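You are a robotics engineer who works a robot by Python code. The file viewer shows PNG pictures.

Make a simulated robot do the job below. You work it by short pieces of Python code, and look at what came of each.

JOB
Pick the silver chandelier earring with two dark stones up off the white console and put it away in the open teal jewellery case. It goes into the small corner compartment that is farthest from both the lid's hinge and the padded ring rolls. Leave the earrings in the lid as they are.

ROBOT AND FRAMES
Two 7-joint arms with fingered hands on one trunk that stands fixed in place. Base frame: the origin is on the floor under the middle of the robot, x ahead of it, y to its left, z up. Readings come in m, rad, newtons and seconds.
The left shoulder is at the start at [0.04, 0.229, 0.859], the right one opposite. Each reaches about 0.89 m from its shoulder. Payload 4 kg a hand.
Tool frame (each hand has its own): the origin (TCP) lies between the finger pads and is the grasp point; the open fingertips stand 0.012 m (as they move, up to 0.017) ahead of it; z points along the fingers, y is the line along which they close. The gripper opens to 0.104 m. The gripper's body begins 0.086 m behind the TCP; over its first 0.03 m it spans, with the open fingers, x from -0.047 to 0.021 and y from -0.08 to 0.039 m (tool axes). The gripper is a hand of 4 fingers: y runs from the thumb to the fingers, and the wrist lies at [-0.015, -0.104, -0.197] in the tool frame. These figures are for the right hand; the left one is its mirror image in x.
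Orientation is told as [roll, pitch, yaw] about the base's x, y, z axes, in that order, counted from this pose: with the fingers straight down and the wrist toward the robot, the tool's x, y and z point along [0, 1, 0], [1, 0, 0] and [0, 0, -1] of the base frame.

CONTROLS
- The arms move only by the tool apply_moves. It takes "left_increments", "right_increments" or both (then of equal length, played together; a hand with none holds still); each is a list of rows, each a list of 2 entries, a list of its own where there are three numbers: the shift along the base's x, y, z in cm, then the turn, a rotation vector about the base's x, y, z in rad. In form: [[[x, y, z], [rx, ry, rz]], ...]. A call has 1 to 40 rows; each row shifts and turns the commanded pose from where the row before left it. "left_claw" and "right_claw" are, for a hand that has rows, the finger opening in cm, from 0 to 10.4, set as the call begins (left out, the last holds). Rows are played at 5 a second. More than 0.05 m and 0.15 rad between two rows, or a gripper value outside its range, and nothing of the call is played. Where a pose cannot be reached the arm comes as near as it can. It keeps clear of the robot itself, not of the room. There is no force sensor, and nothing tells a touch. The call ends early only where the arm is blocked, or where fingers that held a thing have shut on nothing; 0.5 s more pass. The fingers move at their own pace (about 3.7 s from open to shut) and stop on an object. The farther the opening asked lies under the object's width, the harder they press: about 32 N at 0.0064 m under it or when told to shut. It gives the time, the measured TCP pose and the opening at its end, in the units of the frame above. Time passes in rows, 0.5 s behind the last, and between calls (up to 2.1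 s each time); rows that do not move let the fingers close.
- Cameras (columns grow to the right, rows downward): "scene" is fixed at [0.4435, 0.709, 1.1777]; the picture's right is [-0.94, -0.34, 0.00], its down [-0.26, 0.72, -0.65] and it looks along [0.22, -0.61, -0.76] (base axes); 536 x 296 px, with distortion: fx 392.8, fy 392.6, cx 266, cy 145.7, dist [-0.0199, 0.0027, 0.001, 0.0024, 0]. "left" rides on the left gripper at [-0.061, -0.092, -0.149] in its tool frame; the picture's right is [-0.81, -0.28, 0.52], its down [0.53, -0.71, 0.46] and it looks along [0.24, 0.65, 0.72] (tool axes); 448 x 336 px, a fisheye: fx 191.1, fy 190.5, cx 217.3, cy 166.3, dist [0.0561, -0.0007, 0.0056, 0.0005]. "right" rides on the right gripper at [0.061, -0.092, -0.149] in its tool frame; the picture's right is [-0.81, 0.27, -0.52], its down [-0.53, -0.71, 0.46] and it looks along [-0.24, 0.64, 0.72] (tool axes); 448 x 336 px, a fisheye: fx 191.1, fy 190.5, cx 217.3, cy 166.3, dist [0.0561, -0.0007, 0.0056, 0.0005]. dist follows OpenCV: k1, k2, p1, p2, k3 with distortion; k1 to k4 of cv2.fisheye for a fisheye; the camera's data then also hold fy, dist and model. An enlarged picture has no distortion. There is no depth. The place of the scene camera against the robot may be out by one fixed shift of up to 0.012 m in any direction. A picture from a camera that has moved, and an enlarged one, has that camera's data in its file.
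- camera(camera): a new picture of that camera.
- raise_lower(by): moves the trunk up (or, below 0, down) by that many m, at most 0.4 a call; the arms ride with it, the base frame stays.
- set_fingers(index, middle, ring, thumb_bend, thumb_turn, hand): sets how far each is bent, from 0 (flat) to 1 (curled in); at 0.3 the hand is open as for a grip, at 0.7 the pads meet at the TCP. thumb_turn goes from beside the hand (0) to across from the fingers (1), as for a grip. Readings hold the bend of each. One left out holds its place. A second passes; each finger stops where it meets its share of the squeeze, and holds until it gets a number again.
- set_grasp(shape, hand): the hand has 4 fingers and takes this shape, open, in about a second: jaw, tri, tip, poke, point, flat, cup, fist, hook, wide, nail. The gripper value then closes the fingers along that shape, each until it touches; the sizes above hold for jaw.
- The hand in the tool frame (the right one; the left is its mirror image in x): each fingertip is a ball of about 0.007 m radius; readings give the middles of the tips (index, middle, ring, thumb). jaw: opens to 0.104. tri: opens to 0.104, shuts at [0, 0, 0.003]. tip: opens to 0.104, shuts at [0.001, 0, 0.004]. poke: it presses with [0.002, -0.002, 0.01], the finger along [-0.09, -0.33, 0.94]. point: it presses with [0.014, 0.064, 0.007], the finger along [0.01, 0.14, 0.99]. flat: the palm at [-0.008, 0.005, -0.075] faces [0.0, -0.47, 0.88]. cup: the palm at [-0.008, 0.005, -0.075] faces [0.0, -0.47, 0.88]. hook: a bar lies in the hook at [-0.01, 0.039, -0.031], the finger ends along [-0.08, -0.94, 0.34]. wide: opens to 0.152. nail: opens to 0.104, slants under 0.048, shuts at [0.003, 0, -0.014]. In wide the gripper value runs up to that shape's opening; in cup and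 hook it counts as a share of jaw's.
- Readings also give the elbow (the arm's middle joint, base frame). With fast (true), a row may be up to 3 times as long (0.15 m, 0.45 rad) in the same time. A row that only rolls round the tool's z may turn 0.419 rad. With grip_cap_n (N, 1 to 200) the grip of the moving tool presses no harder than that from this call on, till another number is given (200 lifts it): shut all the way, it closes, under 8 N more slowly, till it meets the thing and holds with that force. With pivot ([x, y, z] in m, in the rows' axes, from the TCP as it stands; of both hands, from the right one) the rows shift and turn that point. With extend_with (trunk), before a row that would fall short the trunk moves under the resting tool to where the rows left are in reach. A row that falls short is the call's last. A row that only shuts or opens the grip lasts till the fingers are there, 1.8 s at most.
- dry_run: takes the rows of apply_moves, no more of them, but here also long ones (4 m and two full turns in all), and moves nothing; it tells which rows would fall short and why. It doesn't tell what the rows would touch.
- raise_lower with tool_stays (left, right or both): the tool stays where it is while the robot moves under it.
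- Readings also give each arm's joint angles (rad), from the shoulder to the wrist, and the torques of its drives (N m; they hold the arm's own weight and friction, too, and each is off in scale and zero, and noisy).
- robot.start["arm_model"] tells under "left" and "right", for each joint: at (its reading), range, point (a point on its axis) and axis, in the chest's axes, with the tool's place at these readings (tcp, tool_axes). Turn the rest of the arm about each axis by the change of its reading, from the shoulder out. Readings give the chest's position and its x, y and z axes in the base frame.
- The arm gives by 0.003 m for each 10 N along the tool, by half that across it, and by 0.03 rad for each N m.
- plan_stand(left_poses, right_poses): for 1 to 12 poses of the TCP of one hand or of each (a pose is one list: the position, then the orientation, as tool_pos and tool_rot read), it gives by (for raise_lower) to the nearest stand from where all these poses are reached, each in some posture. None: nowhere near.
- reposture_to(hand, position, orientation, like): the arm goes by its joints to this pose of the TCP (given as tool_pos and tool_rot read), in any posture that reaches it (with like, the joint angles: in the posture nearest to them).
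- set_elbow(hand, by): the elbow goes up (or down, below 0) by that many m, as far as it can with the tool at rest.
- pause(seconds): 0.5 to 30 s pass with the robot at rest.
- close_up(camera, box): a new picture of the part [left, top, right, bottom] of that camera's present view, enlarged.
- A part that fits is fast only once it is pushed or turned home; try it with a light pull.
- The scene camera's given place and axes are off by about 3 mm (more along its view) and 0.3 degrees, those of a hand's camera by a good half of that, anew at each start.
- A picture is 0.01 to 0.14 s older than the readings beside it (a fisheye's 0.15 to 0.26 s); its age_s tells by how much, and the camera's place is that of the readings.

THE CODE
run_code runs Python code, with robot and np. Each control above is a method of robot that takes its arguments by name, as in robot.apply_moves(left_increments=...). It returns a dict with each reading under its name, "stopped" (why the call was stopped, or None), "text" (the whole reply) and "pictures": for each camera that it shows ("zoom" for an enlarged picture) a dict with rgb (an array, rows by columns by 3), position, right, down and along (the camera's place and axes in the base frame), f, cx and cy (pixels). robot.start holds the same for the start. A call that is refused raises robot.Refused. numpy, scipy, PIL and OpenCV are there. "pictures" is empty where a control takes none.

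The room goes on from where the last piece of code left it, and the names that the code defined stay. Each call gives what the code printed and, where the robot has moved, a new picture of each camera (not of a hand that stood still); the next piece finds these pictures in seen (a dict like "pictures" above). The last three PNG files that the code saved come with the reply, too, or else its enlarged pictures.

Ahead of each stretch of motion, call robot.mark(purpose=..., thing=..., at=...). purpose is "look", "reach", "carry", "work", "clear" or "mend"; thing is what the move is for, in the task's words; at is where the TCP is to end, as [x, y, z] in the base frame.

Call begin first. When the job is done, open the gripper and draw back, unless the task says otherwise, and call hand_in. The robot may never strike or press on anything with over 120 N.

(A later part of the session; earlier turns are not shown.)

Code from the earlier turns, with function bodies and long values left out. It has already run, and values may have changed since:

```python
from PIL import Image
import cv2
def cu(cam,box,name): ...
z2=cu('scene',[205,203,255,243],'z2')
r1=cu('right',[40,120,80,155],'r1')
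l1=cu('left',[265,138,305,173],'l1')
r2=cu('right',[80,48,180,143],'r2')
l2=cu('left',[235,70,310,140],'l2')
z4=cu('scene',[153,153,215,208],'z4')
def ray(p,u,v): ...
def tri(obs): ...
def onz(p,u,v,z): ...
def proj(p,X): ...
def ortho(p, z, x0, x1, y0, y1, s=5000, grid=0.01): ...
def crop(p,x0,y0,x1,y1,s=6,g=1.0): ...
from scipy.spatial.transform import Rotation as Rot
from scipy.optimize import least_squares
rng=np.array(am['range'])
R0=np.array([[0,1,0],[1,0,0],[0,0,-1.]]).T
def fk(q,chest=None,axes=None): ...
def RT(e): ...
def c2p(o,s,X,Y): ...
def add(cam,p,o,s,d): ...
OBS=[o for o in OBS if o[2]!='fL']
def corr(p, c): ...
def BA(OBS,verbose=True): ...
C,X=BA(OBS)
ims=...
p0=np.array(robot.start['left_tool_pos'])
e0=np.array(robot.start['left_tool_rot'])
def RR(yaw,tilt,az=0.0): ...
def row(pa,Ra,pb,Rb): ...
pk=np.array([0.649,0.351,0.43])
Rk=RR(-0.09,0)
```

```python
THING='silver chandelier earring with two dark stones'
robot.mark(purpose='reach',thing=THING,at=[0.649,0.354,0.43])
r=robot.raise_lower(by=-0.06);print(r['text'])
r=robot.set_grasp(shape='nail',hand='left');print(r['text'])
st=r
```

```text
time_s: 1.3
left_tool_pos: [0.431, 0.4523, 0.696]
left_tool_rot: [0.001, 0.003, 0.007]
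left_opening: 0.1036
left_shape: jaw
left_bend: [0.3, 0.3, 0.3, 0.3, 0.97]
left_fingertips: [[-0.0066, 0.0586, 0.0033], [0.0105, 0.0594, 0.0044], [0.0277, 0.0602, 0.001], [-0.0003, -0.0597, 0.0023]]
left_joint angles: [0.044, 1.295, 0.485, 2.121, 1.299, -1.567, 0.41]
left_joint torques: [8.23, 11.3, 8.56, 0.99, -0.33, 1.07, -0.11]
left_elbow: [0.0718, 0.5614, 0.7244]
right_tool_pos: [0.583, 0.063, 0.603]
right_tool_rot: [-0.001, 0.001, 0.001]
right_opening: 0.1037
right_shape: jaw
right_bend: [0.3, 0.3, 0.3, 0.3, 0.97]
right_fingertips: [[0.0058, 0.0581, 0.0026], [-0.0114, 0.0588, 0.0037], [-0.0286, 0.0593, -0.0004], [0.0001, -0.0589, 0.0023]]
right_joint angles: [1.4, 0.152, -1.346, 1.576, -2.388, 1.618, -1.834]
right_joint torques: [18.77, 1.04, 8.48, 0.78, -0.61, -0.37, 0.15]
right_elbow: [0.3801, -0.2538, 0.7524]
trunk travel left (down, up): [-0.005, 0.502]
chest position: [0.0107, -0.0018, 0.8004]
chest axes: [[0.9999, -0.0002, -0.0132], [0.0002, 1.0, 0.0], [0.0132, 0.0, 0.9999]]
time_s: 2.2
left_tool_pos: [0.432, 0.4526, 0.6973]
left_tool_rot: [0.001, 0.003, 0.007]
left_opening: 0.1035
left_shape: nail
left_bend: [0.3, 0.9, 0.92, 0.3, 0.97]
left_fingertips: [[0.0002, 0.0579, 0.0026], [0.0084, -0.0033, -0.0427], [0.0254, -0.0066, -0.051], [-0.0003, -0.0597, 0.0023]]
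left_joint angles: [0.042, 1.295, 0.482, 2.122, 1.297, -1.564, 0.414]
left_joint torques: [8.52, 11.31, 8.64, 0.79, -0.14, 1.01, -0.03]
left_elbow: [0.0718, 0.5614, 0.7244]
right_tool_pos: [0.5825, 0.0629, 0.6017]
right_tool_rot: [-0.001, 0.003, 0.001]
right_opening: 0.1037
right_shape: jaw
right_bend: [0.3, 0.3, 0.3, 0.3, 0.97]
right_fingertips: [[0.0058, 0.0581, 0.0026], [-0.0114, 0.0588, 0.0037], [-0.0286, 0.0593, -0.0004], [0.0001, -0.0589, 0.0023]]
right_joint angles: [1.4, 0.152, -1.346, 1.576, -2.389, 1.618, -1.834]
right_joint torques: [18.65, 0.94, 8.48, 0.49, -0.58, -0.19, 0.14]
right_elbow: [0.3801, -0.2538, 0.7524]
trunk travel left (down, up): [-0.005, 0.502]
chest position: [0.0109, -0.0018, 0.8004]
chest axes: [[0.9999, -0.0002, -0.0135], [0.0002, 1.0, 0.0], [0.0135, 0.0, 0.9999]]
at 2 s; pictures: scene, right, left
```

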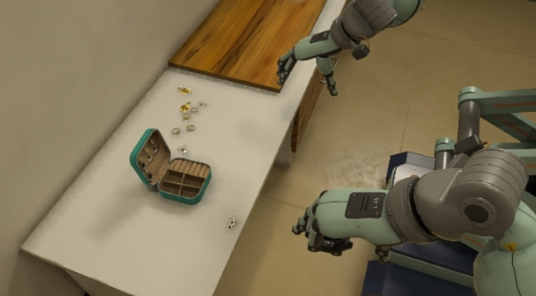

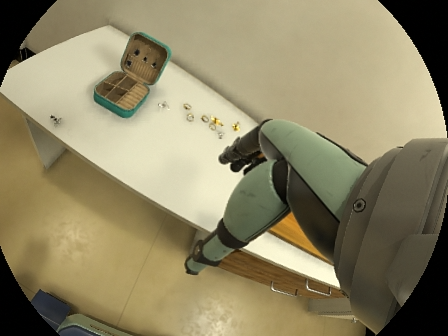

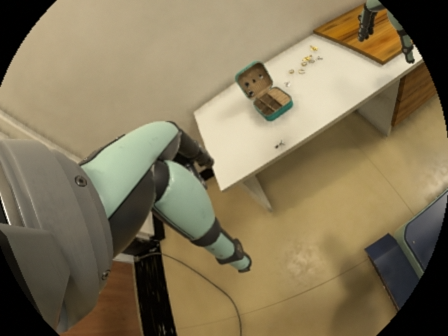

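```python
def cuq(cam,box):
    return robot.close_up(camera=cam,box=[int(round(b)) for b in box])['pictures']['zoom']
def cuat(cam,Xw,h,name=None):
    p=robot.camera(camera=cam)['pictures'][cam];u,v=proj(p,np.array(Xw))[0]
    H,W=p['rgb'].shape[:2]
    z=cuq(cam,[max(0,u-h),max(0,v-h),min(W,u+h),min(H,v+h)])
    if name: Image.fromarray(z['rgb']).save(name+'.png')
    return z
r3=cuat('right',X['small'],18);l3=cuat('left',X['small'],18);r4=cuat('right',X['cross'],30);l4=cuat('left',X['cross'],24)
cmd={'p':np.array(st['left_tool_pos']),'R':Rot.from_euler('xyz',st['left_tool_rot'])}
def rows_to(p,R,n,via=None,ease=True):
    pa,Ra=cmd['p'],cmd['R'];p=np.array(p,float)
    t=np.linspace(0,1,n+1);s=t*t*(3-2*t) if ease else t
    if via is None: Ps=pa+np.outer(s,p-pa)
    else: Ps=np.outer((1-s)**2,pa)+np.outer(2*s*(1-s),via)+np.outer(s*s,p)
    rv=(R*Ra.inv()).as_rotvec()
    return [[[float(a) for a in (Ps[i+1]-Ps[i])*100],[float(a) for a in rv*(s[i+1]-s[i])]] for i in range(n)]
def show(r):
    for k in ('stopped','time_s','left_tool_pos','left_tool_rot','left_opening','left_bend','left_fingertips','left_joint angles','left_joint torques','left_elbow','chest position'): print(k,r.get(k))
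def go(p,R,n,via=None,ease=True,**kw):
    global st
    st=robot.apply_moves(left_increments=rows_to(p,R,n,via,ease),**kw)
    cmd['p']=np.array(p,float);cmd['R']=R;show(st);return st
pre=[0.649,0.354,0.475]
print(robot.dry_run(left_increments=rows_to(pre,Rk,16,via=[0.63,0.36,0.62]))['text'])
robot.mark(purpose='reach',thing=THING,at=pre)
go(pre,Rk,16,via=[0.63,0.36,0.62],left_claw=2.0)
```

```text
every row is in reach
left fingertips at the last pose, as now bent (base frame): [[0.705, 0.348, 0.471], [0.645, 0.363, 0.516], [0.642, 0.379, 0.525], [0.588, 0.359, 0.472]]
stopped None
time_s 6.5
left_tool_pos [0.6468, 0.3537, 0.4739]
left_tool_rot [-0.003, 0.011, -0.098]
left_opening 0.02
left_bend [0.72, 0.93, 0.95, 0.5, 1.0]
left_fingertips [[-0.0031, 0.018, -0.0141], [0.0086, -0.0048, -0.0468], [0.0259, -0.0063, -0.0549], [-0.0018, -0.0178, -0.015]]
left_joint angles [-1.126, 2.519, 0.325, 1.461, 1.45, -0.155, 0.955]
left_joint torques [22.74, 3.2, 5.99, -2.46, -0.04, 0.47, -0.03]
left_elbow [0.3089, 0.4203, 0.8958]
chest position [0.0101, -0.0003, 0.8011]
at 6 s; pictures: scene, left, 190_zoom.png, 192_zoom.png, 194_zoom.png
```

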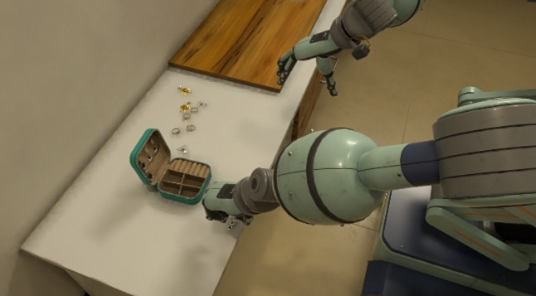

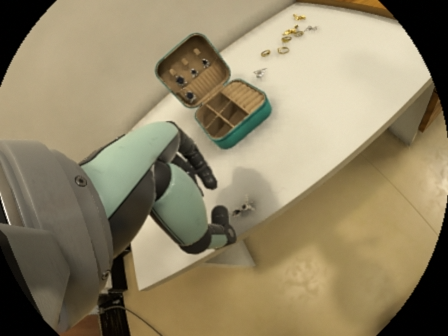

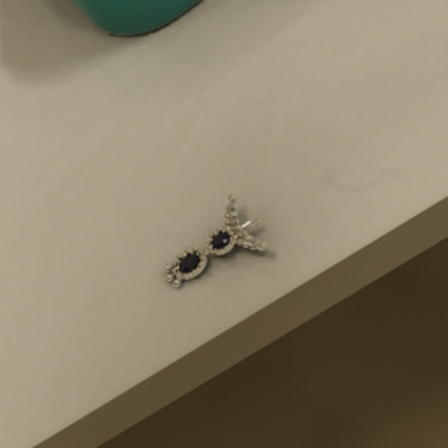

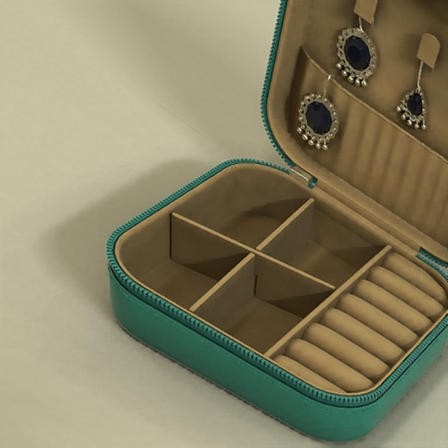

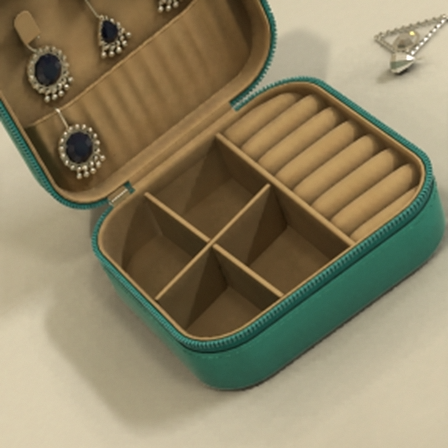

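```python
l5=cuat('left',X['small'],20);l6=cuat('left',X['cross'],36)
l7=cuq('left',[180,160,270,250]);Image.fromarray(crop(l7,0,0,448,448,2,0.7)).save('a.png')
r5=cuat('right',[0.648,0.352,0.475],28);Image.fromarray(crop(r5,0,0,448,448,2,0.7)).save('b.png')
s5=cuat('scene',[0.648,0.352,0.465],25);Image.fromarray(crop(s5,0,0,536,294,2,0.7)).save('c.png')
st5=st
print(l7['position'],l7['along'])
```

```text
[0.549  0.3031 0.6244] [ 0.6577  0.1788 -0.7318]
at 6 s; pictures: a.png, b.png, c.png
```

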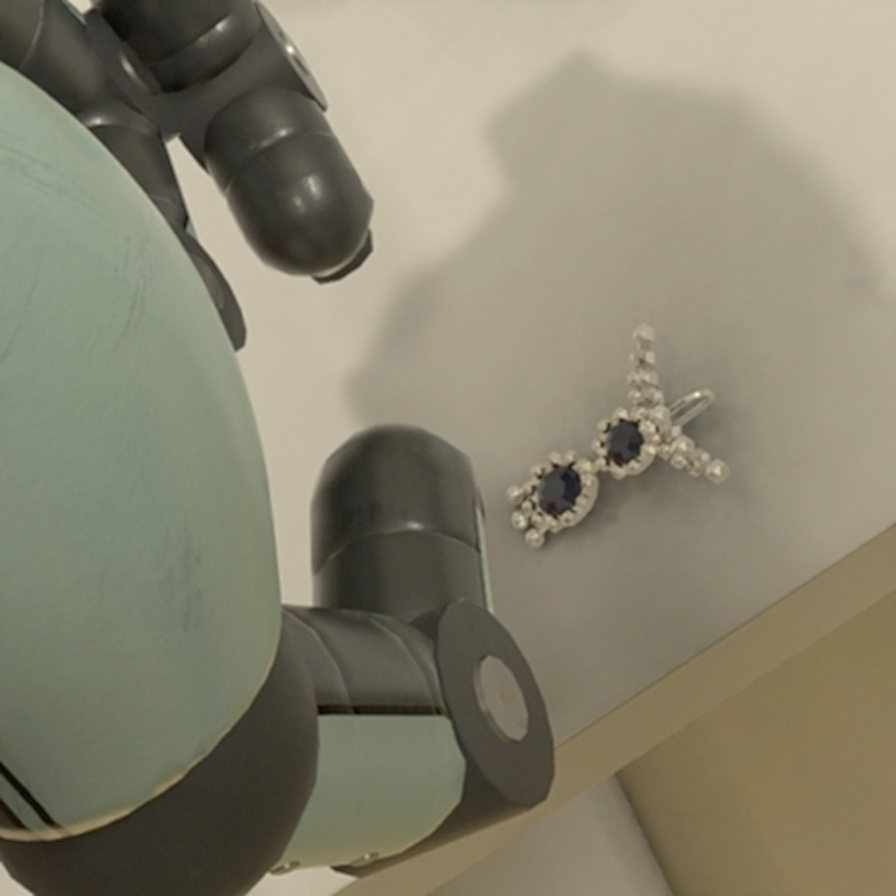

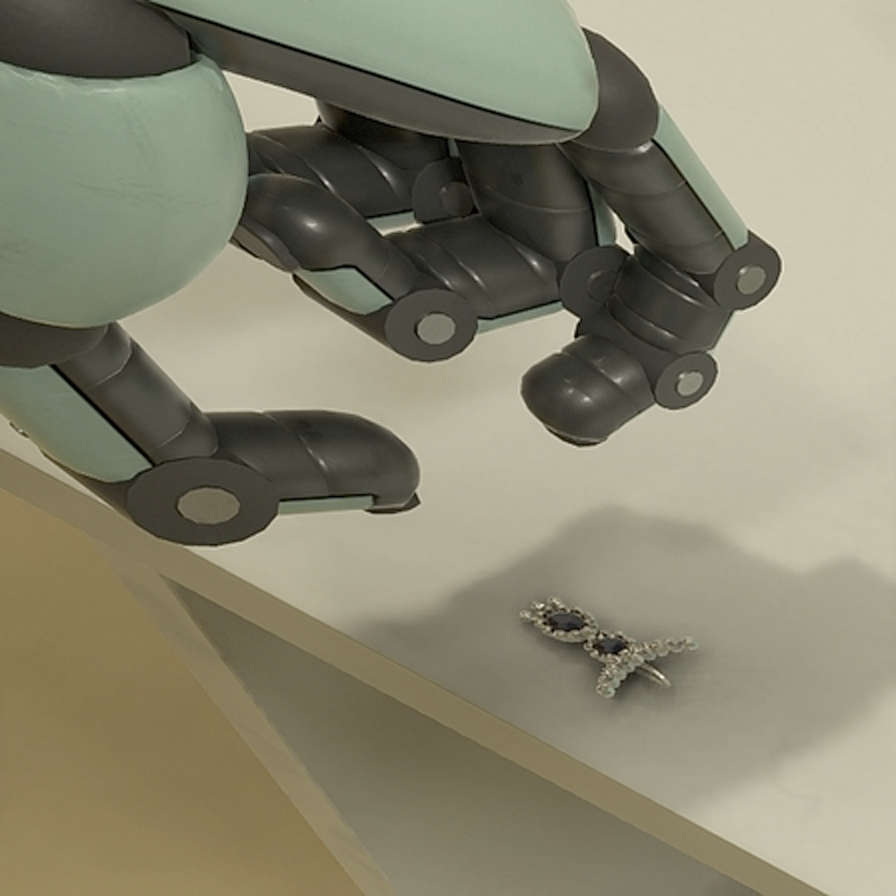

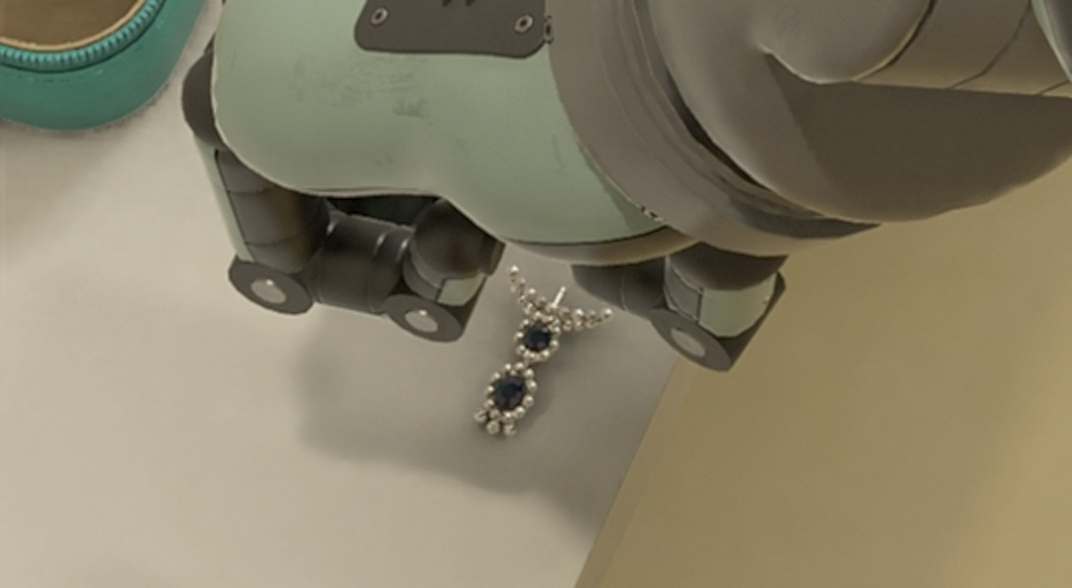

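```python
Image.fromarray(crop(l5,0,0,448,448,2,0.8)).save('a.png')
Image.fromarray(crop(l6,0,0,448,448,2,0.7)).save('b.png')
Image.fromarray(crop(r3,150,160,330,310,6)).save('c.png')
```

```text
at 6 s; pictures: a.png, b.png, c.png
```

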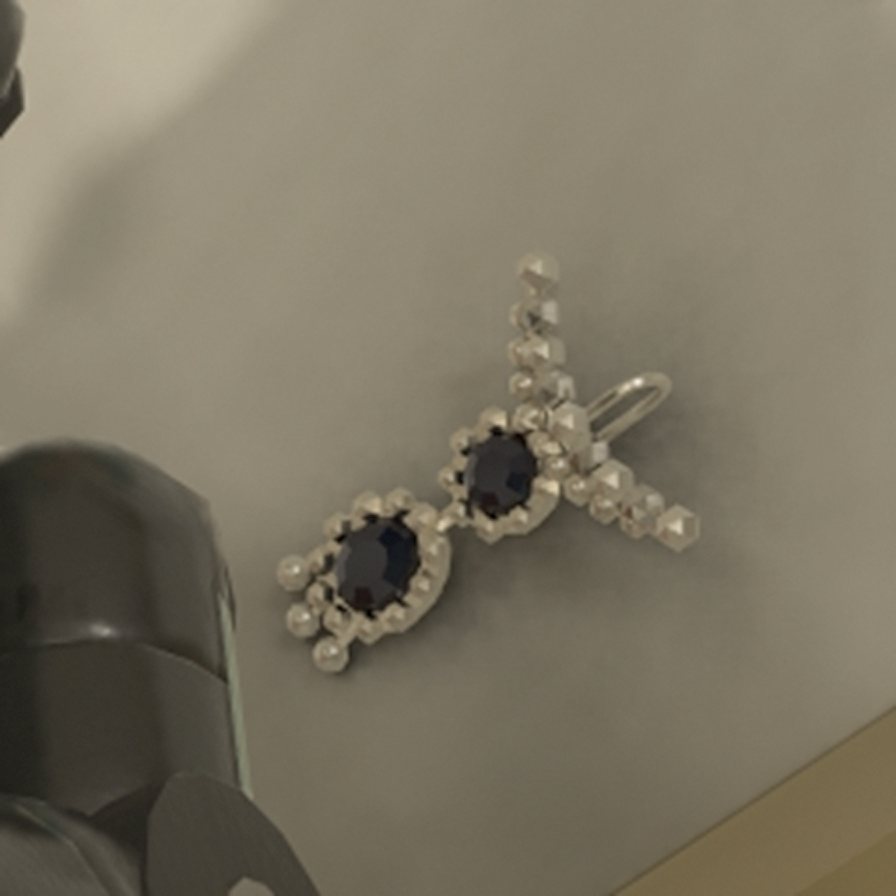

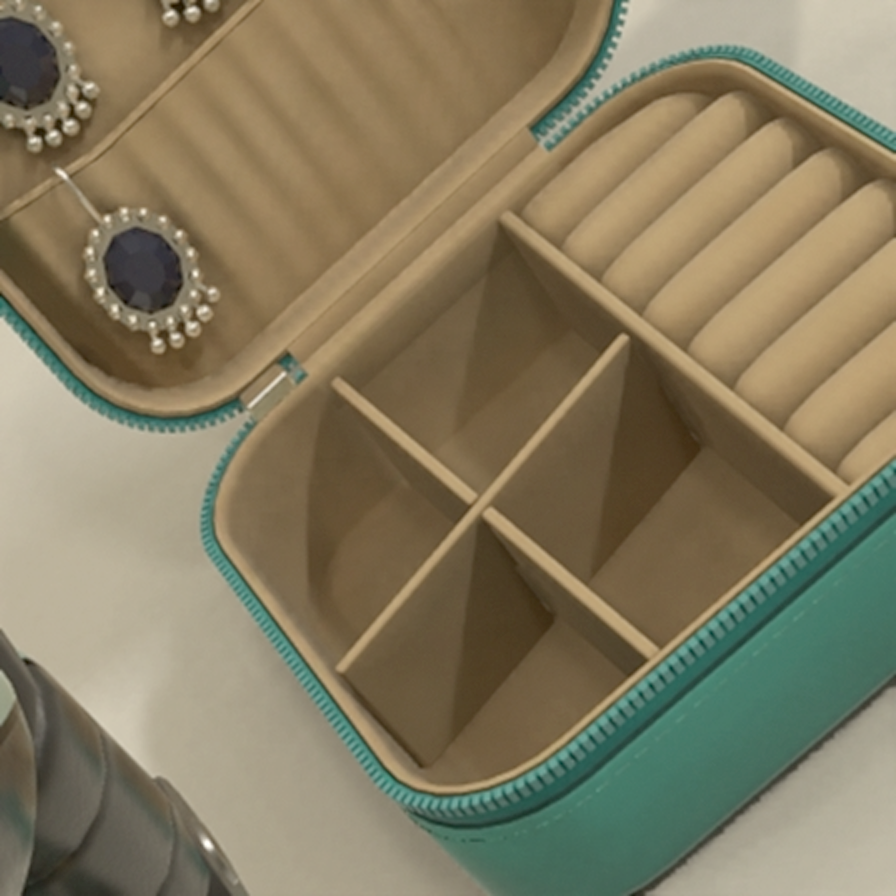

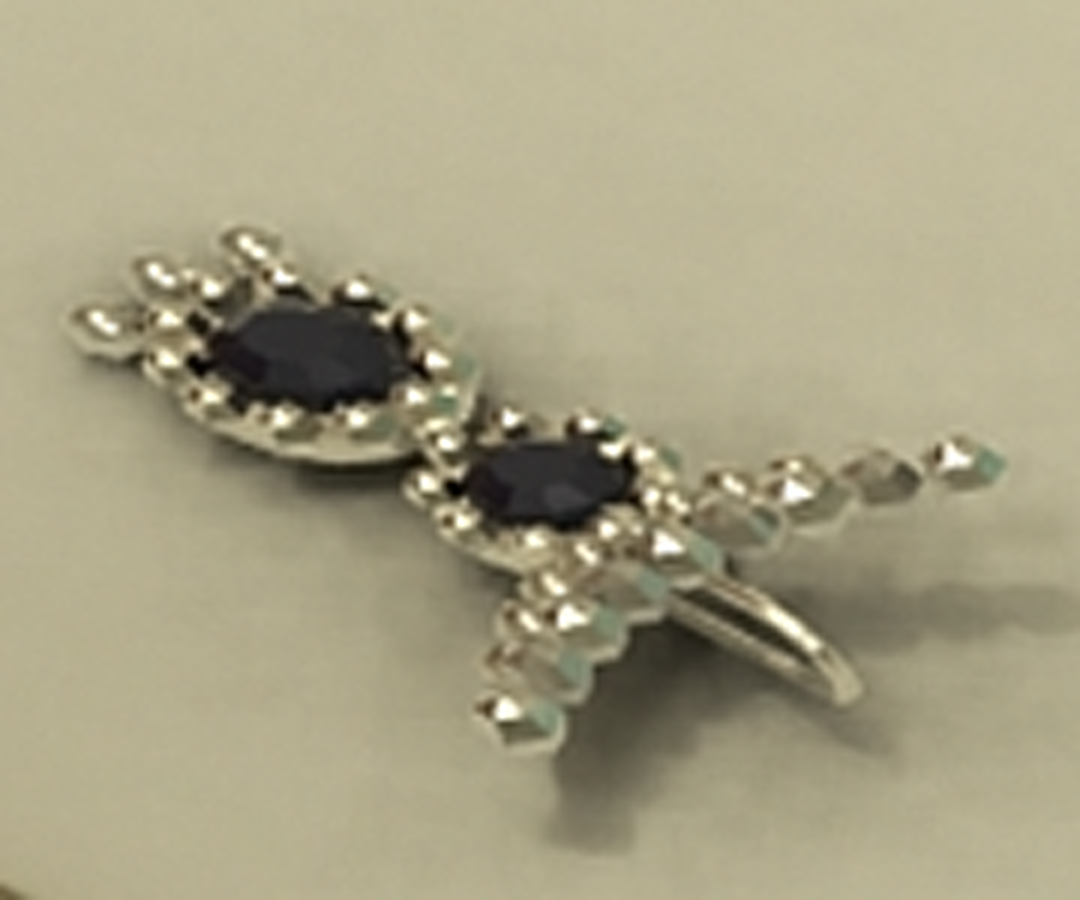

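```python
add('l',l5,(0,0),2,dict(wf=(538,272),wn=(678,528),small=(501,473),big=(377,563),df=(295,572),dm=(303,619),dn=(331,655),cb=(568,423)))
add('l',l6,(0,0),2,dict(dL=(342,670),cross=(480,505),dH=(336,381),dR=(626,337),rH=(505,215)))
add('r',r3,(150,160),6,dict(wf=(965,463),wn=(520,720),small=(550,483),big=(310,355),df=(250,250),dm=(162,280),dn=(102,328),cb=(685,552)))
add('r',r4,(0,0),1,dict(dL=(172.5,213.5),cross=(257,251.5),dH=(313.5,199.5),dR=(334,287),rH=(389.5,246.5)))
add('l',l4,(0,0),1,dict(dL=(157.5,300),cross=(212.5,243),dH=(147,194.5),dR=(269.5,185.5),rH=(219,135)))
C,X=BA(OBS)
def tips(st):
    return np.array(st['left_tool_pos'])+np.array(st['left_fingertips'])@RT(st['left_tool_rot']).T
print(tips(st5))
def overlay(p,c,st,s=2,extra=[]):
    q=corr(p,C[c]);im=crop(p,0,0,p['rgb'].shape[1],p['rgb'].shape[0],s,0.7).copy()
    T=tips(st)
    for t,rad in ((T[0],0.0072),(T[3],0.008)):
        d=t-q['position'];d/=np.linalg.norm(d);a=np.cross(d,[0,0,1]);a/=np.linalg.norm(a);b=np.cross(d,a)
        th=np.linspace(0,2*np.pi,40);uv=(proj(q,t+rad*(np.outer(np.cos(th),a)+np.outer(np.sin(th),b)))+.5)*s-.5
        cv2.polylines(im,[np.round(uv).astype(np.int32)],True,(255,0,0),1)
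    for e in extra:
        uv=(proj(q,np.array(e))+.5)*s-.5
        cv2.polylines(im,[np.round(uv).astype(np.int32)],False,(0,255,0),1)
    return im
T=tips(st5);m=(T[0]+T[3])/2
ex=[[m,[m[0],m[1],X['big'][2]]]]
Image.fromarray(overlay(l7,'l',st5,extra=ex)).save('a.png');Image.fromarray(overlay(r5,'r',st5,extra=ex)).save('b.png');Image.fromarray(overlay(s5,'s',st5,extra=ex)).save('c.png')
```

```text
cost 40.98778934455278 69
{'s': array([ 0.005 ,  0.0034,  0.0041, -0.0016,  0.0009, -0.0028]), 'r': array([-0.0009, -0.0008,  0.0009, -0.014 , -0.    , -0.0038]), 'l': array([-0.0014,  0.0002, -0.001 , -0.004 ,  0.0045,  0.0016])}
big [0.6474 0.3564 0.43  ] [0.0014 0.0014 0.0014]
cb [0.6458 0.34   0.4335] [0.0014 0.0014 0.0014]
cross [0.7852 0.3055 0.4513] [0.0015 0.0014 0.0014]
dH [0.8304 0.3113 0.4509] [0.0016 0.0014 0.0014]
dL [0.7769 0.3328 0.4514] [0.0015 0.0014 0.0014]
dR [0.7933 0.2776 0.4512] [0.0015 0.0014 0.0014]
df [0.6507 0.3621 0.4287] [0.0014 0.0014 0.0014]
dm [0.6478 0.3631 0.4282] [0.0014 0.0014 0.0014]
dn [0.6446 0.3625 0.4281] [0.0014 0.0014 0.0014]
rH [0.8337 0.2779 0.4513] [0.0016 0.0014 0.0014]
small [0.6464 0.3457 0.4324] [0.0014 0.0014 0.0014]
wf [0.6551 0.3363 0.4354] [0.0014 0.0014 0.0014]
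wn [0.6361 0.3375 0.4334] [0.0014 0.0014 0.0014]
[[0.6646 0.3489 0.4878]
 [0.6434 0.3628 0.5207]
 [0.6437 0.3802 0.5288]
 [0.6291 0.3537 0.4891]]
at 6 s; pictures: a.png, b.png, c.png
```

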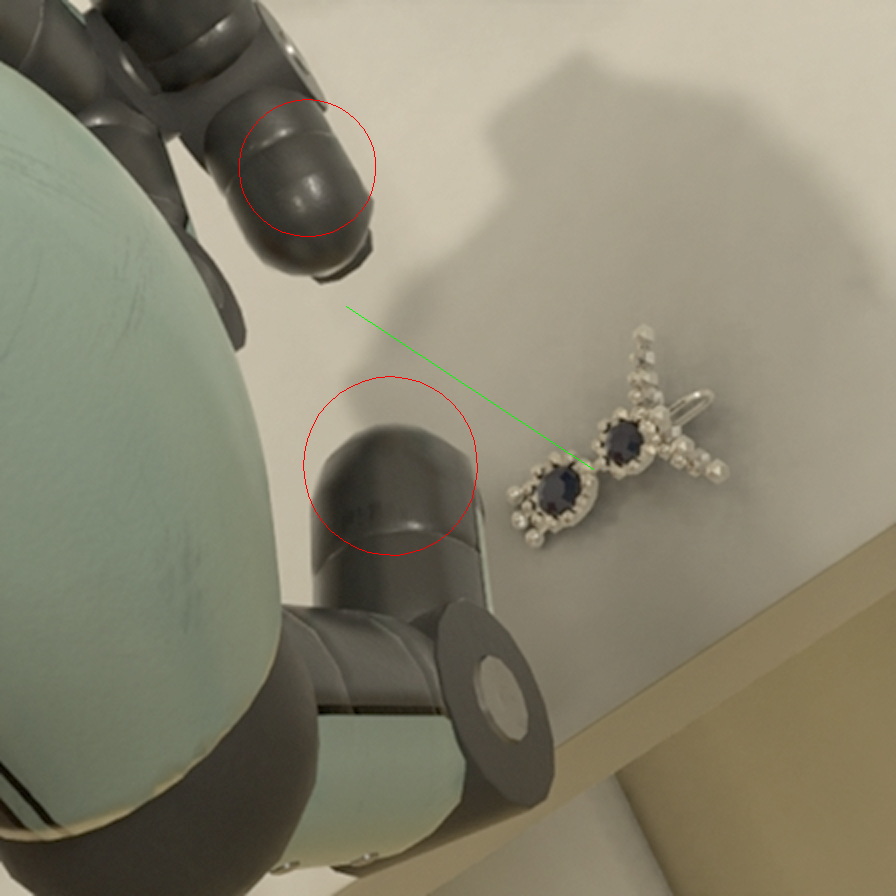

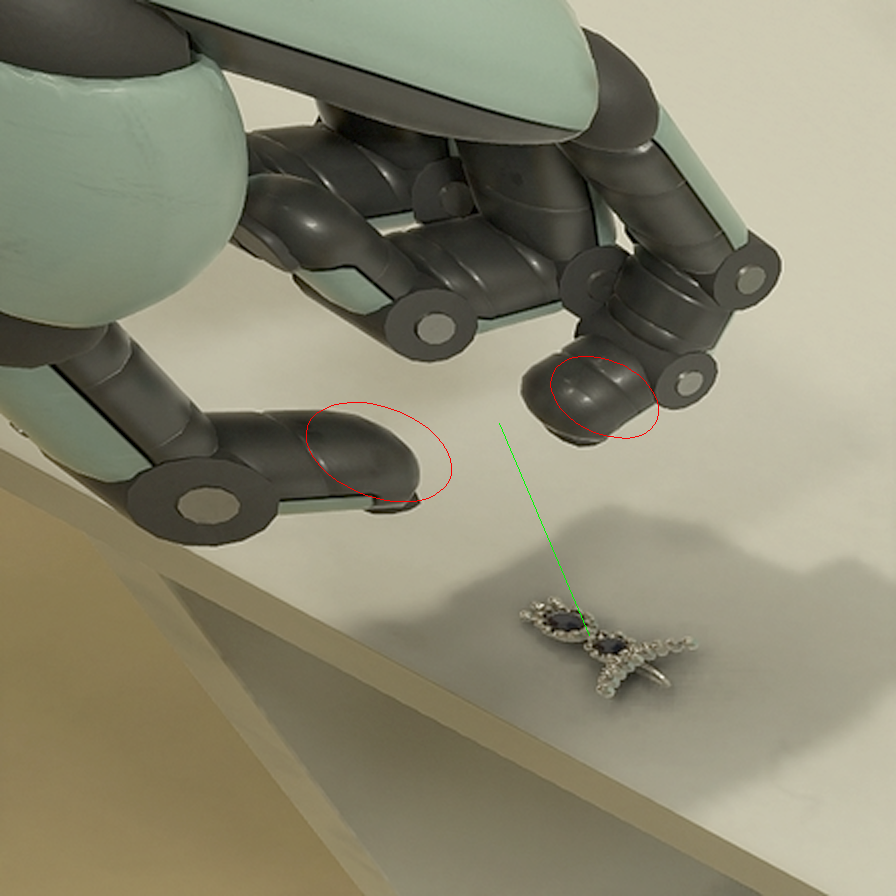

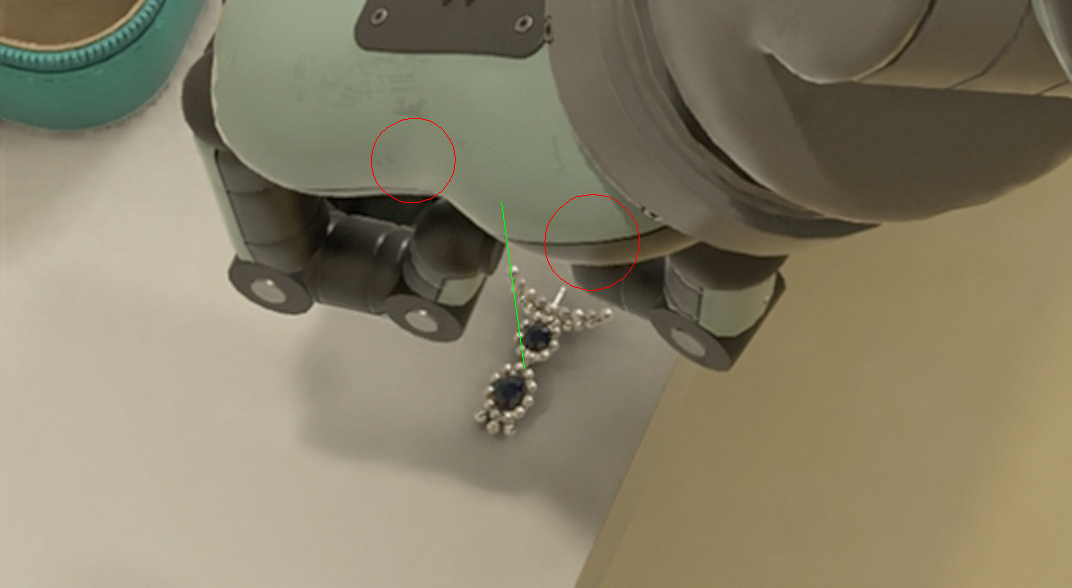

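```python
rr=robot.camera(camera='left');print(rr['text'],list(rr.keys()))
def camA(p): return np.stack([p['right'],p['down'],p['along']],1)
S=robot.start['pictures']
Rs=RT(robot.start['left_tool_rot']);cpos=Rs.T@(S['left']['position']-np.array(robot.start['left_tool_pos']));cA=Rs.T@camA(S['left'])
print(cpos,cA)
def toolpose(p):
    R=camA(p)@cA.T;return p['position']-R@cpos,R
tp,tR=toolpose(l7);print(tp,Rot.from_matrix(tR@R0.T).as_euler('xyz'))
tp,tR=toolpose(l3);print(tp,Rot.from_matrix(tR@R0.T).as_euler('xyz'))
print(r3['position'],r5['position'],r3['along'],r5['along'])
r6=cuat('right',[0.645,0.352,0.487],16);Image.fromarray(crop(r6,0,0,448,448,2,0.7)).save('a.png')
Image.fromarray(crop(r5,245,285,365,365,8,0.7)).save('b.png')
```

```text
taken ['stopped', 'text', 'taken', 'pictures']
[-0.0609 -0.0928 -0.1507] [[-0.8103  0.5335  0.2424]
 [-0.2766 -0.7131  0.6443]
 [ 0.5166  0.455   0.7253]]
[0.6458 0.3547 0.4727] [-0.0016  0.0095 -0.0964]
[0.4331 0.4534 0.6956] [0.0017 0.0022 0.0063]
[0.4904 0.1252 0.7513] [0.4904 0.1252 0.7513] [ 0.6442 -0.2439 -0.7249] [ 0.6443 -0.2439 -0.7248]
at 6 s; pictures: a.png, b.png
```

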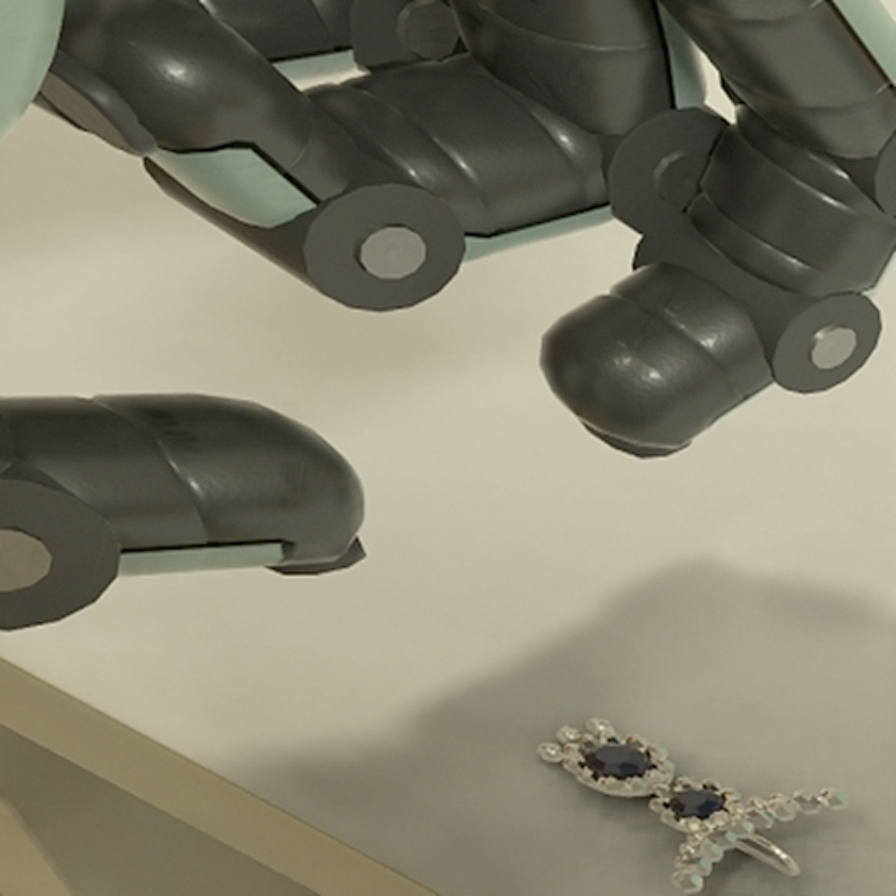

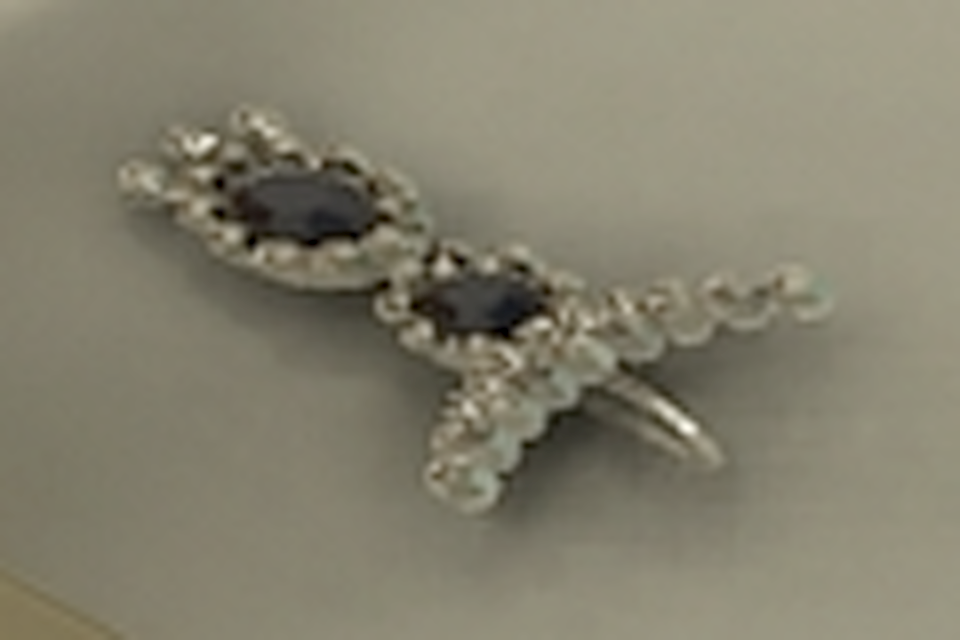

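```python
add('l',l7,(0,0),2,dict(tpin5=(501,698),ipin5=(292,57),it5=(308,212),tt5=(392,508)))
add('r',r5,(0,0),2,dict(tpin5=(209,506),ipin5=(689,382),it5=(571,398),tt5=(352,460)))
KNOWN={'it5':(tips(st5)[0],0.0007),'tt5':(tips(st5)[3],0.0007)}
def vkey(p): return tuple(np.round(p['position'],4))
def BA2(OBS,KNOWN,only=None):
    names=sorted({o[2] for o in OBS});views=sorted({(o[0],vkey(o[1])) for o in OBS})
    X0=np.array([tri([(o[1],o[3],o[4]) for o in OBS if o[2]==n])[0] for n in names])
    sig={'s':[0.006]*3+[0.004]*3,'r':[0.002]*3+[0.005]*3,'l':[0.002]*3+[0.003]*3};cams=list(sig)
    sv={'s':[1e-4]*6,'r':[0.001]*3+[0.002]*3,'l':[0.002]*3+[0.004]*3}
    nv=len(views);ci=[cams.index(v[0]) for v in views]
    vi=np.array([views.index((o[0],vkey(o[1]))) for o in OBS]);ni=np.array([names.index(o[2]) for o in OBS])
    A=np.array([camA(o[1]) for o in OBS]);O=np.array([o[1]['position'] for o in OBS])
    D=np.array([camA(o[1]).T@ray(o[1],o[3],o[4])[1] for o in OBS])
    def res(x):
        Cc=x[:18].reshape(3,6);V=x[18:18+6*nv].reshape(nv,6);Xs=x[18+6*nv:].reshape(-1,3)
        r=[(Cc/np.array([sig[c] for c in cams])).ravel(),(V/np.array([sv[v[0]] for v in views])).ravel()]
        T=(Cc[ci]+V)[vi]
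        o=O+np.einsum('nij,nj->ni',A,T[:,:3]);d=np.einsum('nij,nj->ni',A,Rot.from_rotvec(T[:,3:]).apply(D));d/=np.linalg.norm(d,axis=1)[:,None]
        e=Xs[ni]-o;e=e-d*np.sum(e*d,1)[:,None];r.append(e.ravel()/0.0003)
        for k,(v,s) in KNOWN.items(): r.append((Xs[names.index(k)]-v)/s)
        return np.concatenate(r)
    s=least_squares(res,np.r_[np.zeros(18+6*nv),X0.ravel()],x_scale=0.001)
    sd=np.sqrt(np.diag(np.linalg.inv(s.jac.T@s.jac)))[18+6*nv:].reshape(-1,3)
    Cc=s.x[:18].reshape(3,6);V=s.x[18:18+6*nv].reshape(nv,6);Xs=dict(zip(names,s.x[18+6*nv:].reshape(-1,3)))
    VC={v[1]:Cc[ci[i]]+V[i] for i,v in enumerate(views)}
    print('cost',s.cost,len(OBS))
    for i,v in enumerate(views): print(v[0],np.array(v[1]),VC[v[1]])
    for i,n in enumerate(names):
        if only is None or n in only: print(n,Xs[n],sd[i])
    return VC,Xs
VC,X=BA2(OBS,KNOWN)
def cc(p): return corr(p,VC[vkey(p)])
print('mid tips',(X['it5']+X['tt5'])/2,'waist',(X['big']+X['small'])/2)
print('nail idx',tri([(cc(l7),*c2p((0,0),2,371,250)),(cc(r6),*c2p((0,0),2,650,456))]))
print('nail th',tri([(cc(l7),*c2p((0,0),2,470,457)),(cc(r6),*c2p((0,0),2,365,556))]))
print('hook',tri([(cc(l5),*c2p((0,0),2,667,385)),(cc(r3),*c2p((150,160),6,850,690))]))
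```

```text
cost 16.61663506292883 77
l [0.341  0.3904 0.9044] [-0.0004 -0.0007 -0.0028  0.0004  0.0013 -0.0013]
l [0.341  0.3916 0.8464] [ 0.0002 -0.0016 -0.001   0.0006  0.0011 -0.0007]
l [0.549  0.3031 0.6244] [-0.0009 -0.0031  0.0002  0.0004  0.0003  0.0002]
r [0.4904 0.1252 0.7513] [ 0.0003  0.0002  0.003  -0.0061  0.0044  0.0006]
r [0.491  0.1262 0.8107] [ 0.0001  0.0009  0.0028 -0.0053  0.0049 -0.0005]
s [0.4435 0.709  1.1777] [ 0.0027  0.0013  0.0023 -0.0002  0.0008  0.0005]
big [0.6515 0.3545 0.4305] [0.0008 0.0007 0.0011]
cb [0.6498 0.3381 0.4341] [0.0008 0.0007 0.0011]
cross [0.7893 0.3035 0.4531] [0.0012 0.0008 0.0013]
dH [0.8345 0.3094 0.4531] [0.0014 0.0008 0.0014]
dL [0.781  0.3309 0.4531] [0.0011 0.0008 0.0012]
dR [0.7972 0.2757 0.4532] [0.0012 0.0008 0.0013]
df [0.6549 0.3603 0.4292] [0.0008 0.0007 0.0011]
dm [0.652  0.3613 0.4286] [0.0008 0.0007 0.0011]
dn [0.6488 0.3607 0.4286] [0.0008 0.0007 0.0011]
ipin5 [0.6813 0.3427 0.4899] [0.0009 0.0008 0.0011]
it5 [0.6641 0.3493 0.4882] [0.0005 0.0005 0.0006]
rH [0.8378 0.276  0.4536] [0.0015 0.0008 0.0014]
small [0.6505 0.3439 0.4329] [0.0008 0.0007 0.0011]
tpin5 [0.6067 0.3497 0.4942] [0.0008 0.0009 0.0013]
tt5 [0.6294 0.3535 0.4888] [0.0005 0.0005 0.0006]
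wf [0.6591 0.3344 0.4361] [0.0008 0.0007 0.0011]
wn [0.6402 0.3356 0.4339] [0.0007 0.0007 0.0011]
mid tips [0.6467 0.3514 0.4885] waist [0.651  0.3492 0.4317]
nail idx (array([0.6618, 0.3476, 0.4794]), array([0.0001, 0.0001]))
nail th (array([0.6317, 0.3464, 0.4835]), array([0.0005, 0.0005]))
hook (array([0.6498, 0.332 , 0.4309]), array([0.0001, 0.0001]))
at 6 s; pictures: none, as the robot has not moved
```

```python
robot.mark(purpose='reach',thing=THING,at=[0.651,0.3525,0.4215])
go(cmd['p']+[0.0042,-0.0013,-0.043],cmd['R'],6)
st6=st
l8=cuq('left',[190,170,250,230]);Image.fromarray(crop(l8,0,0,448,448,2,0.7)).save('a.png')
r8=cuat('right',[0.649,0.349,0.441],14);Image.fromarray(crop(r8,0,0,448,448,2,0.7)).save('b.png')
print(tips(st))
```

```text
stopped None
time_s 7.2
left_tool_pos [0.6477, 0.3537, 0.4687]
left_tool_rot [-0.005, 0.009, -0.098]
left_opening 0.02
left_bend [0.72, 0.93, 0.95, 0.5, 1.0]
left_fingertips [[-0.0031, 0.018, -0.0141], [0.0086, -0.0048, -0.0468], [0.0259, -0.0063, -0.0549], [-0.0018, -0.0178, -0.015]]
left_joint angles [-1.131, 2.536, 0.304, 1.454, 1.424, -0.134, 0.998]
left_joint torques [22.79, 2.9, 5.73, -3.13, 0.04, 0.55, 0.04]
left_elbow [0.3127, 0.4177, 0.8955]
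chest position [0.011, 0.0004, 0.8007]
[[0.6654 0.3489 0.4827]
 [0.6442 0.3629 0.5155]
 [0.6445 0.3803 0.5235]
 [0.63   0.3537 0.4839]]
at 7 s; pictures: scene, left, a.png, b.png
```

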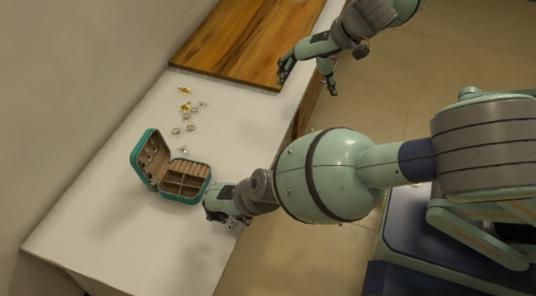

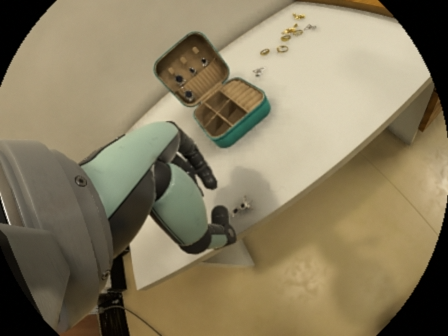

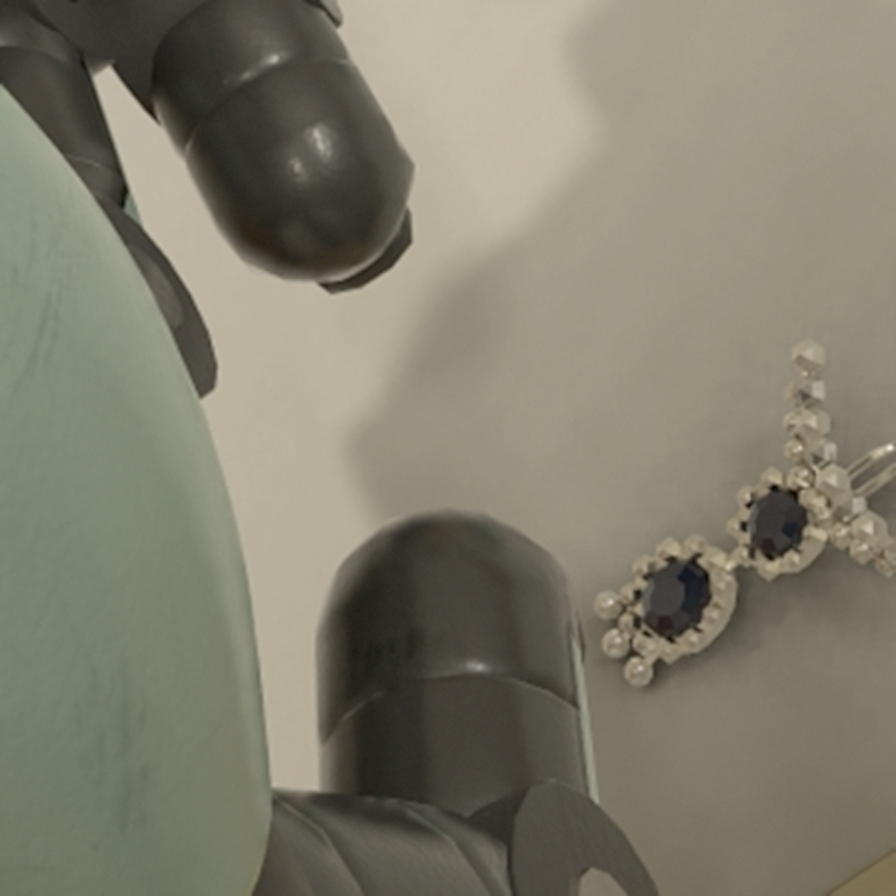

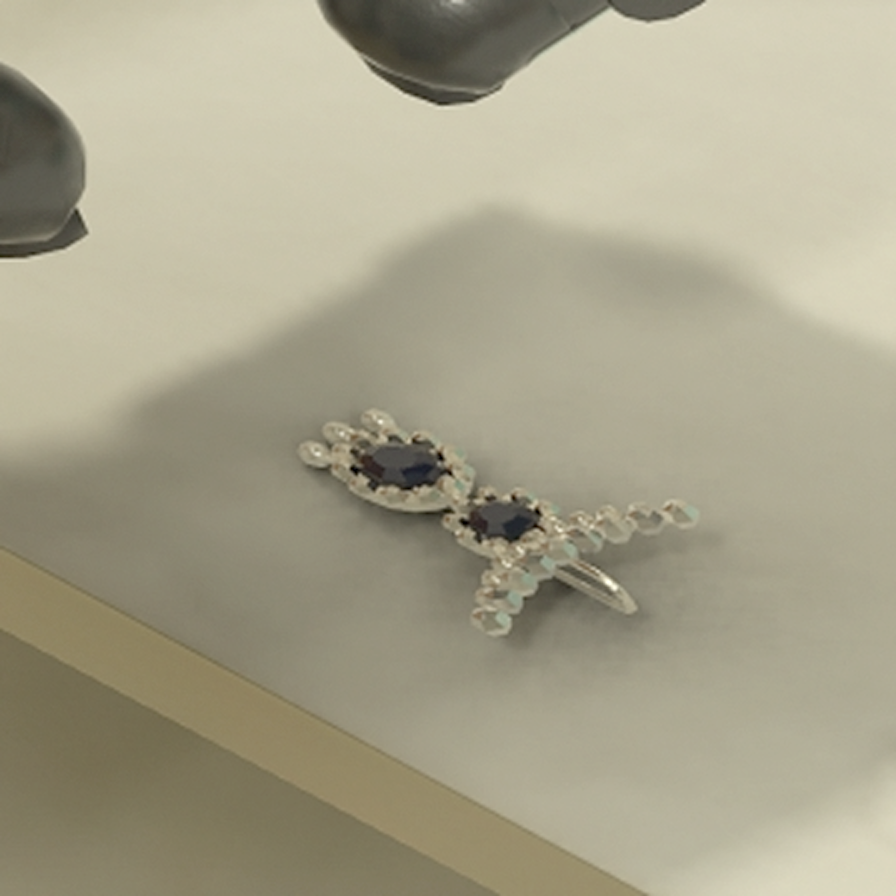

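```python
print(st['text'])
print(robot.dry_run(left_increments=[[[0.05,-0.02,-0.8],[0,0,0]]]*6)['text'])
```

```text
time_s: 7.2
left_tool_pos: [0.6477, 0.3537, 0.4687]
left_tool_rot: [-0.005, 0.009, -0.098]
left_opening: 0.02
left_shape: nail
left_bend: [0.72, 0.93, 0.95, 0.5, 1.0]
left_fingertips: [[-0.0031, 0.018, -0.0141], [0.0086, -0.0048, -0.0468], [0.0259, -0.0063, -0.0549], [-0.0018, -0.0178, -0.015]]
left_joint angles: [-1.131, 2.536, 0.304, 1.454, 1.424, -0.134, 0.998]
left_joint torques: [22.79, 2.9, 5.73, -3.13, 0.04, 0.55, 0.04]
left_elbow: [0.3127, 0.4177, 0.8955]
left hand out of reach, approached as far as the arm can: row 2 (row 2: joint 1, 2 at its end (1 is at the shoulder); short by 0.007 m and 0.0 rad)
right_tool_pos: [0.5826, 0.063, 0.6016]
right_tool_rot: [-0.001, 0.003, 0.001]
right_opening: 0.1037
right_shape: jaw
right_bend: [0.3, 0.3, 0.3, 0.3, 0.97]
right_fingertips: [[0.0058, 0.0581, 0.0026], [-0.0114, 0.0588, 0.0037], [-0.0286, 0.0593, -0.0004], [0.0001, -0.0589, 0.0023]]
right_joint angles: [1.401, 0.152, -1.346, 1.576, -2.388, 1.618, -1.834]
right_joint torques: [18.45, 1.22, 8.32, 0.94, -0.5, -0.12, 0.13]
right_elbow: [0.3807, -0.2516, 0.7515]
left joints allow a turn about the tool's z of: [0.0, 0.0]
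trunk travel left (down, up): [-0.005, 0.502]
chest position: [0.011, 0.0004, 0.8007]
chest axes: [[0.9999, 0.0, -0.0138], [0.0, 1.0, -0.0002], [0.0138, 0.0002, 0.9999]]
left hand would fall short: row 1, 2, 3, 4, 5, 6 (row 1: joint 1, 2 at its end (1 is at the shoulder); short by 0.007 m and 0.0 rad; another posture of the arm reaches the last pose; with extend_with the robot looks for a place from which the rows are in reach)
left fingertips at the last pose, as now bent (base frame): [[0.667, 0.348, 0.436], [0.646, 0.362, 0.469], [0.644, 0.378, 0.477], [0.631, 0.352, 0.437]]
at 7 s; pictures: scene
```

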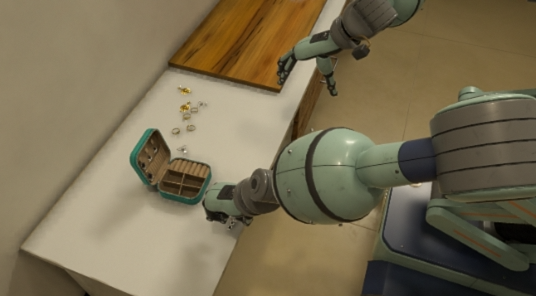

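```python
ch=st['chest position'];cax=st['chest axes']
qc=np.array(st['left_joint angles'])
pc,Rc,Jc=fk(qc,ch,cax);off=np.array(st['left_tool_pos'])-pc;print(off,Jc[3],st['left_elbow'])
def jac(q):
    p,R,_=fk(q,ch,cax);J=np.zeros((6,7))
    for i in range(7):
        d=np.zeros(7);d[i]=1e-5;p2,R2,_=fk(q+d,ch,cax)
        J[:3,i]=(p2-p)/1e-5;J[3:,i]=Rot.from_matrix(R2@np.linalg.inv(R)).as_rotvec()/1e-5
    return J
def ik(q,p,R,it=30):
    q=q.copy()
    for _ in range(it):
        p1,R1,_=fk(q,ch,cax);e=np.r_[p-p1,Rot.from_matrix(R@np.linalg.inv(R1)).as_rotvec()]
        if np.linalg.norm(e)<1e-5:break
        dq=np.linalg.pinv(jac(q),1e-4)@e;q+=dq*min(1,0.2/np.abs(dq).max())
    return q
def manifold(q,p,R,N=110):
  for sg in (1,-1):
    qq=q.copy();prev=None
    for k in range(N):
        n=np.linalg.svd(jac(qq))[2][-1]
        if prev is None: n=n*np.sign(n[2])*sg
        elif n@prev<0:n=-n
        prev=n;qq=ik(qq+0.05*n,p,R)
        mar=np.minimum(qq-rng[:,0],rng[:,1]-qq).min()
        if k%6==0: print(sg,np.round(qq,2),np.round(fk(qq,ch,cax)[2][3],3),'%.2f'%mar)
        if mar<-0.15:break
manifold(qc,pc,Rc)
```

```text
[ 0.0084 -0.0003 -0.0103] [0.3128 0.4179 0.8973] [0.3127, 0.4177, 0.8955]
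1 [-1.14  2.52  0.33  1.45  1.42 -0.16  0.97] [0.31  0.423 0.894] 0.01
1 [-1.21  2.4   0.53  1.45  1.38 -0.29  0.87] [0.296 0.451 0.87 ] -0.06
1 [-1.31  2.31  0.75  1.45  1.32 -0.42  0.79] [0.283 0.471 0.843] -0.16
-1 [-1.12  2.56  0.28  1.45  1.42 -0.11  1.02] [0.315 0.413 0.9  ] 0.01
-1 [-1.11  2.62  0.18  1.45  1.29 -0.04  1.24] [0.323 0.395 0.909] -0.06
-1 [-1.1   2.64  0.16  1.45  1.08 -0.02  1.46] [0.324 0.391 0.911] -0.07
-1 [-1.1   2.65  0.15  1.45  0.88 -0.02  1.67] [0.325 0.389 0.912] -0.08
-1 [-1.1   2.65  0.15  1.45  0.67 -0.01  1.89] [0.326 0.388 0.912] -0.08
-1 [-1.1   2.65  0.14  1.45  0.46 -0.01  2.1 ] [0.326 0.387 0.913] -0.09
-1 [-1.1   2.65  0.14  1.45  0.25 -0.01  2.32] [0.326 0.387 0.913] -0.09
-1 [-1.1   2.66  0.14  1.45  0.03 -0.01  2.53] [0.326 0.386 0.913] -0.09
-1 [-1.1   2.66  0.14  1.45 -0.18 -0.01  2.74] [0.327 0.386 0.913] -0.09
-1 [-1.1   2.66  0.13  1.45 -0.39 -0.01  2.96] [0.327 0.385 0.914] -0.10
-1 [-1.1   2.66  0.13  1.45 -0.6  -0.01  3.17] [0.327 0.384 0.914] -0.17
at 7 s; pictures: none, as the robot has not moved
```

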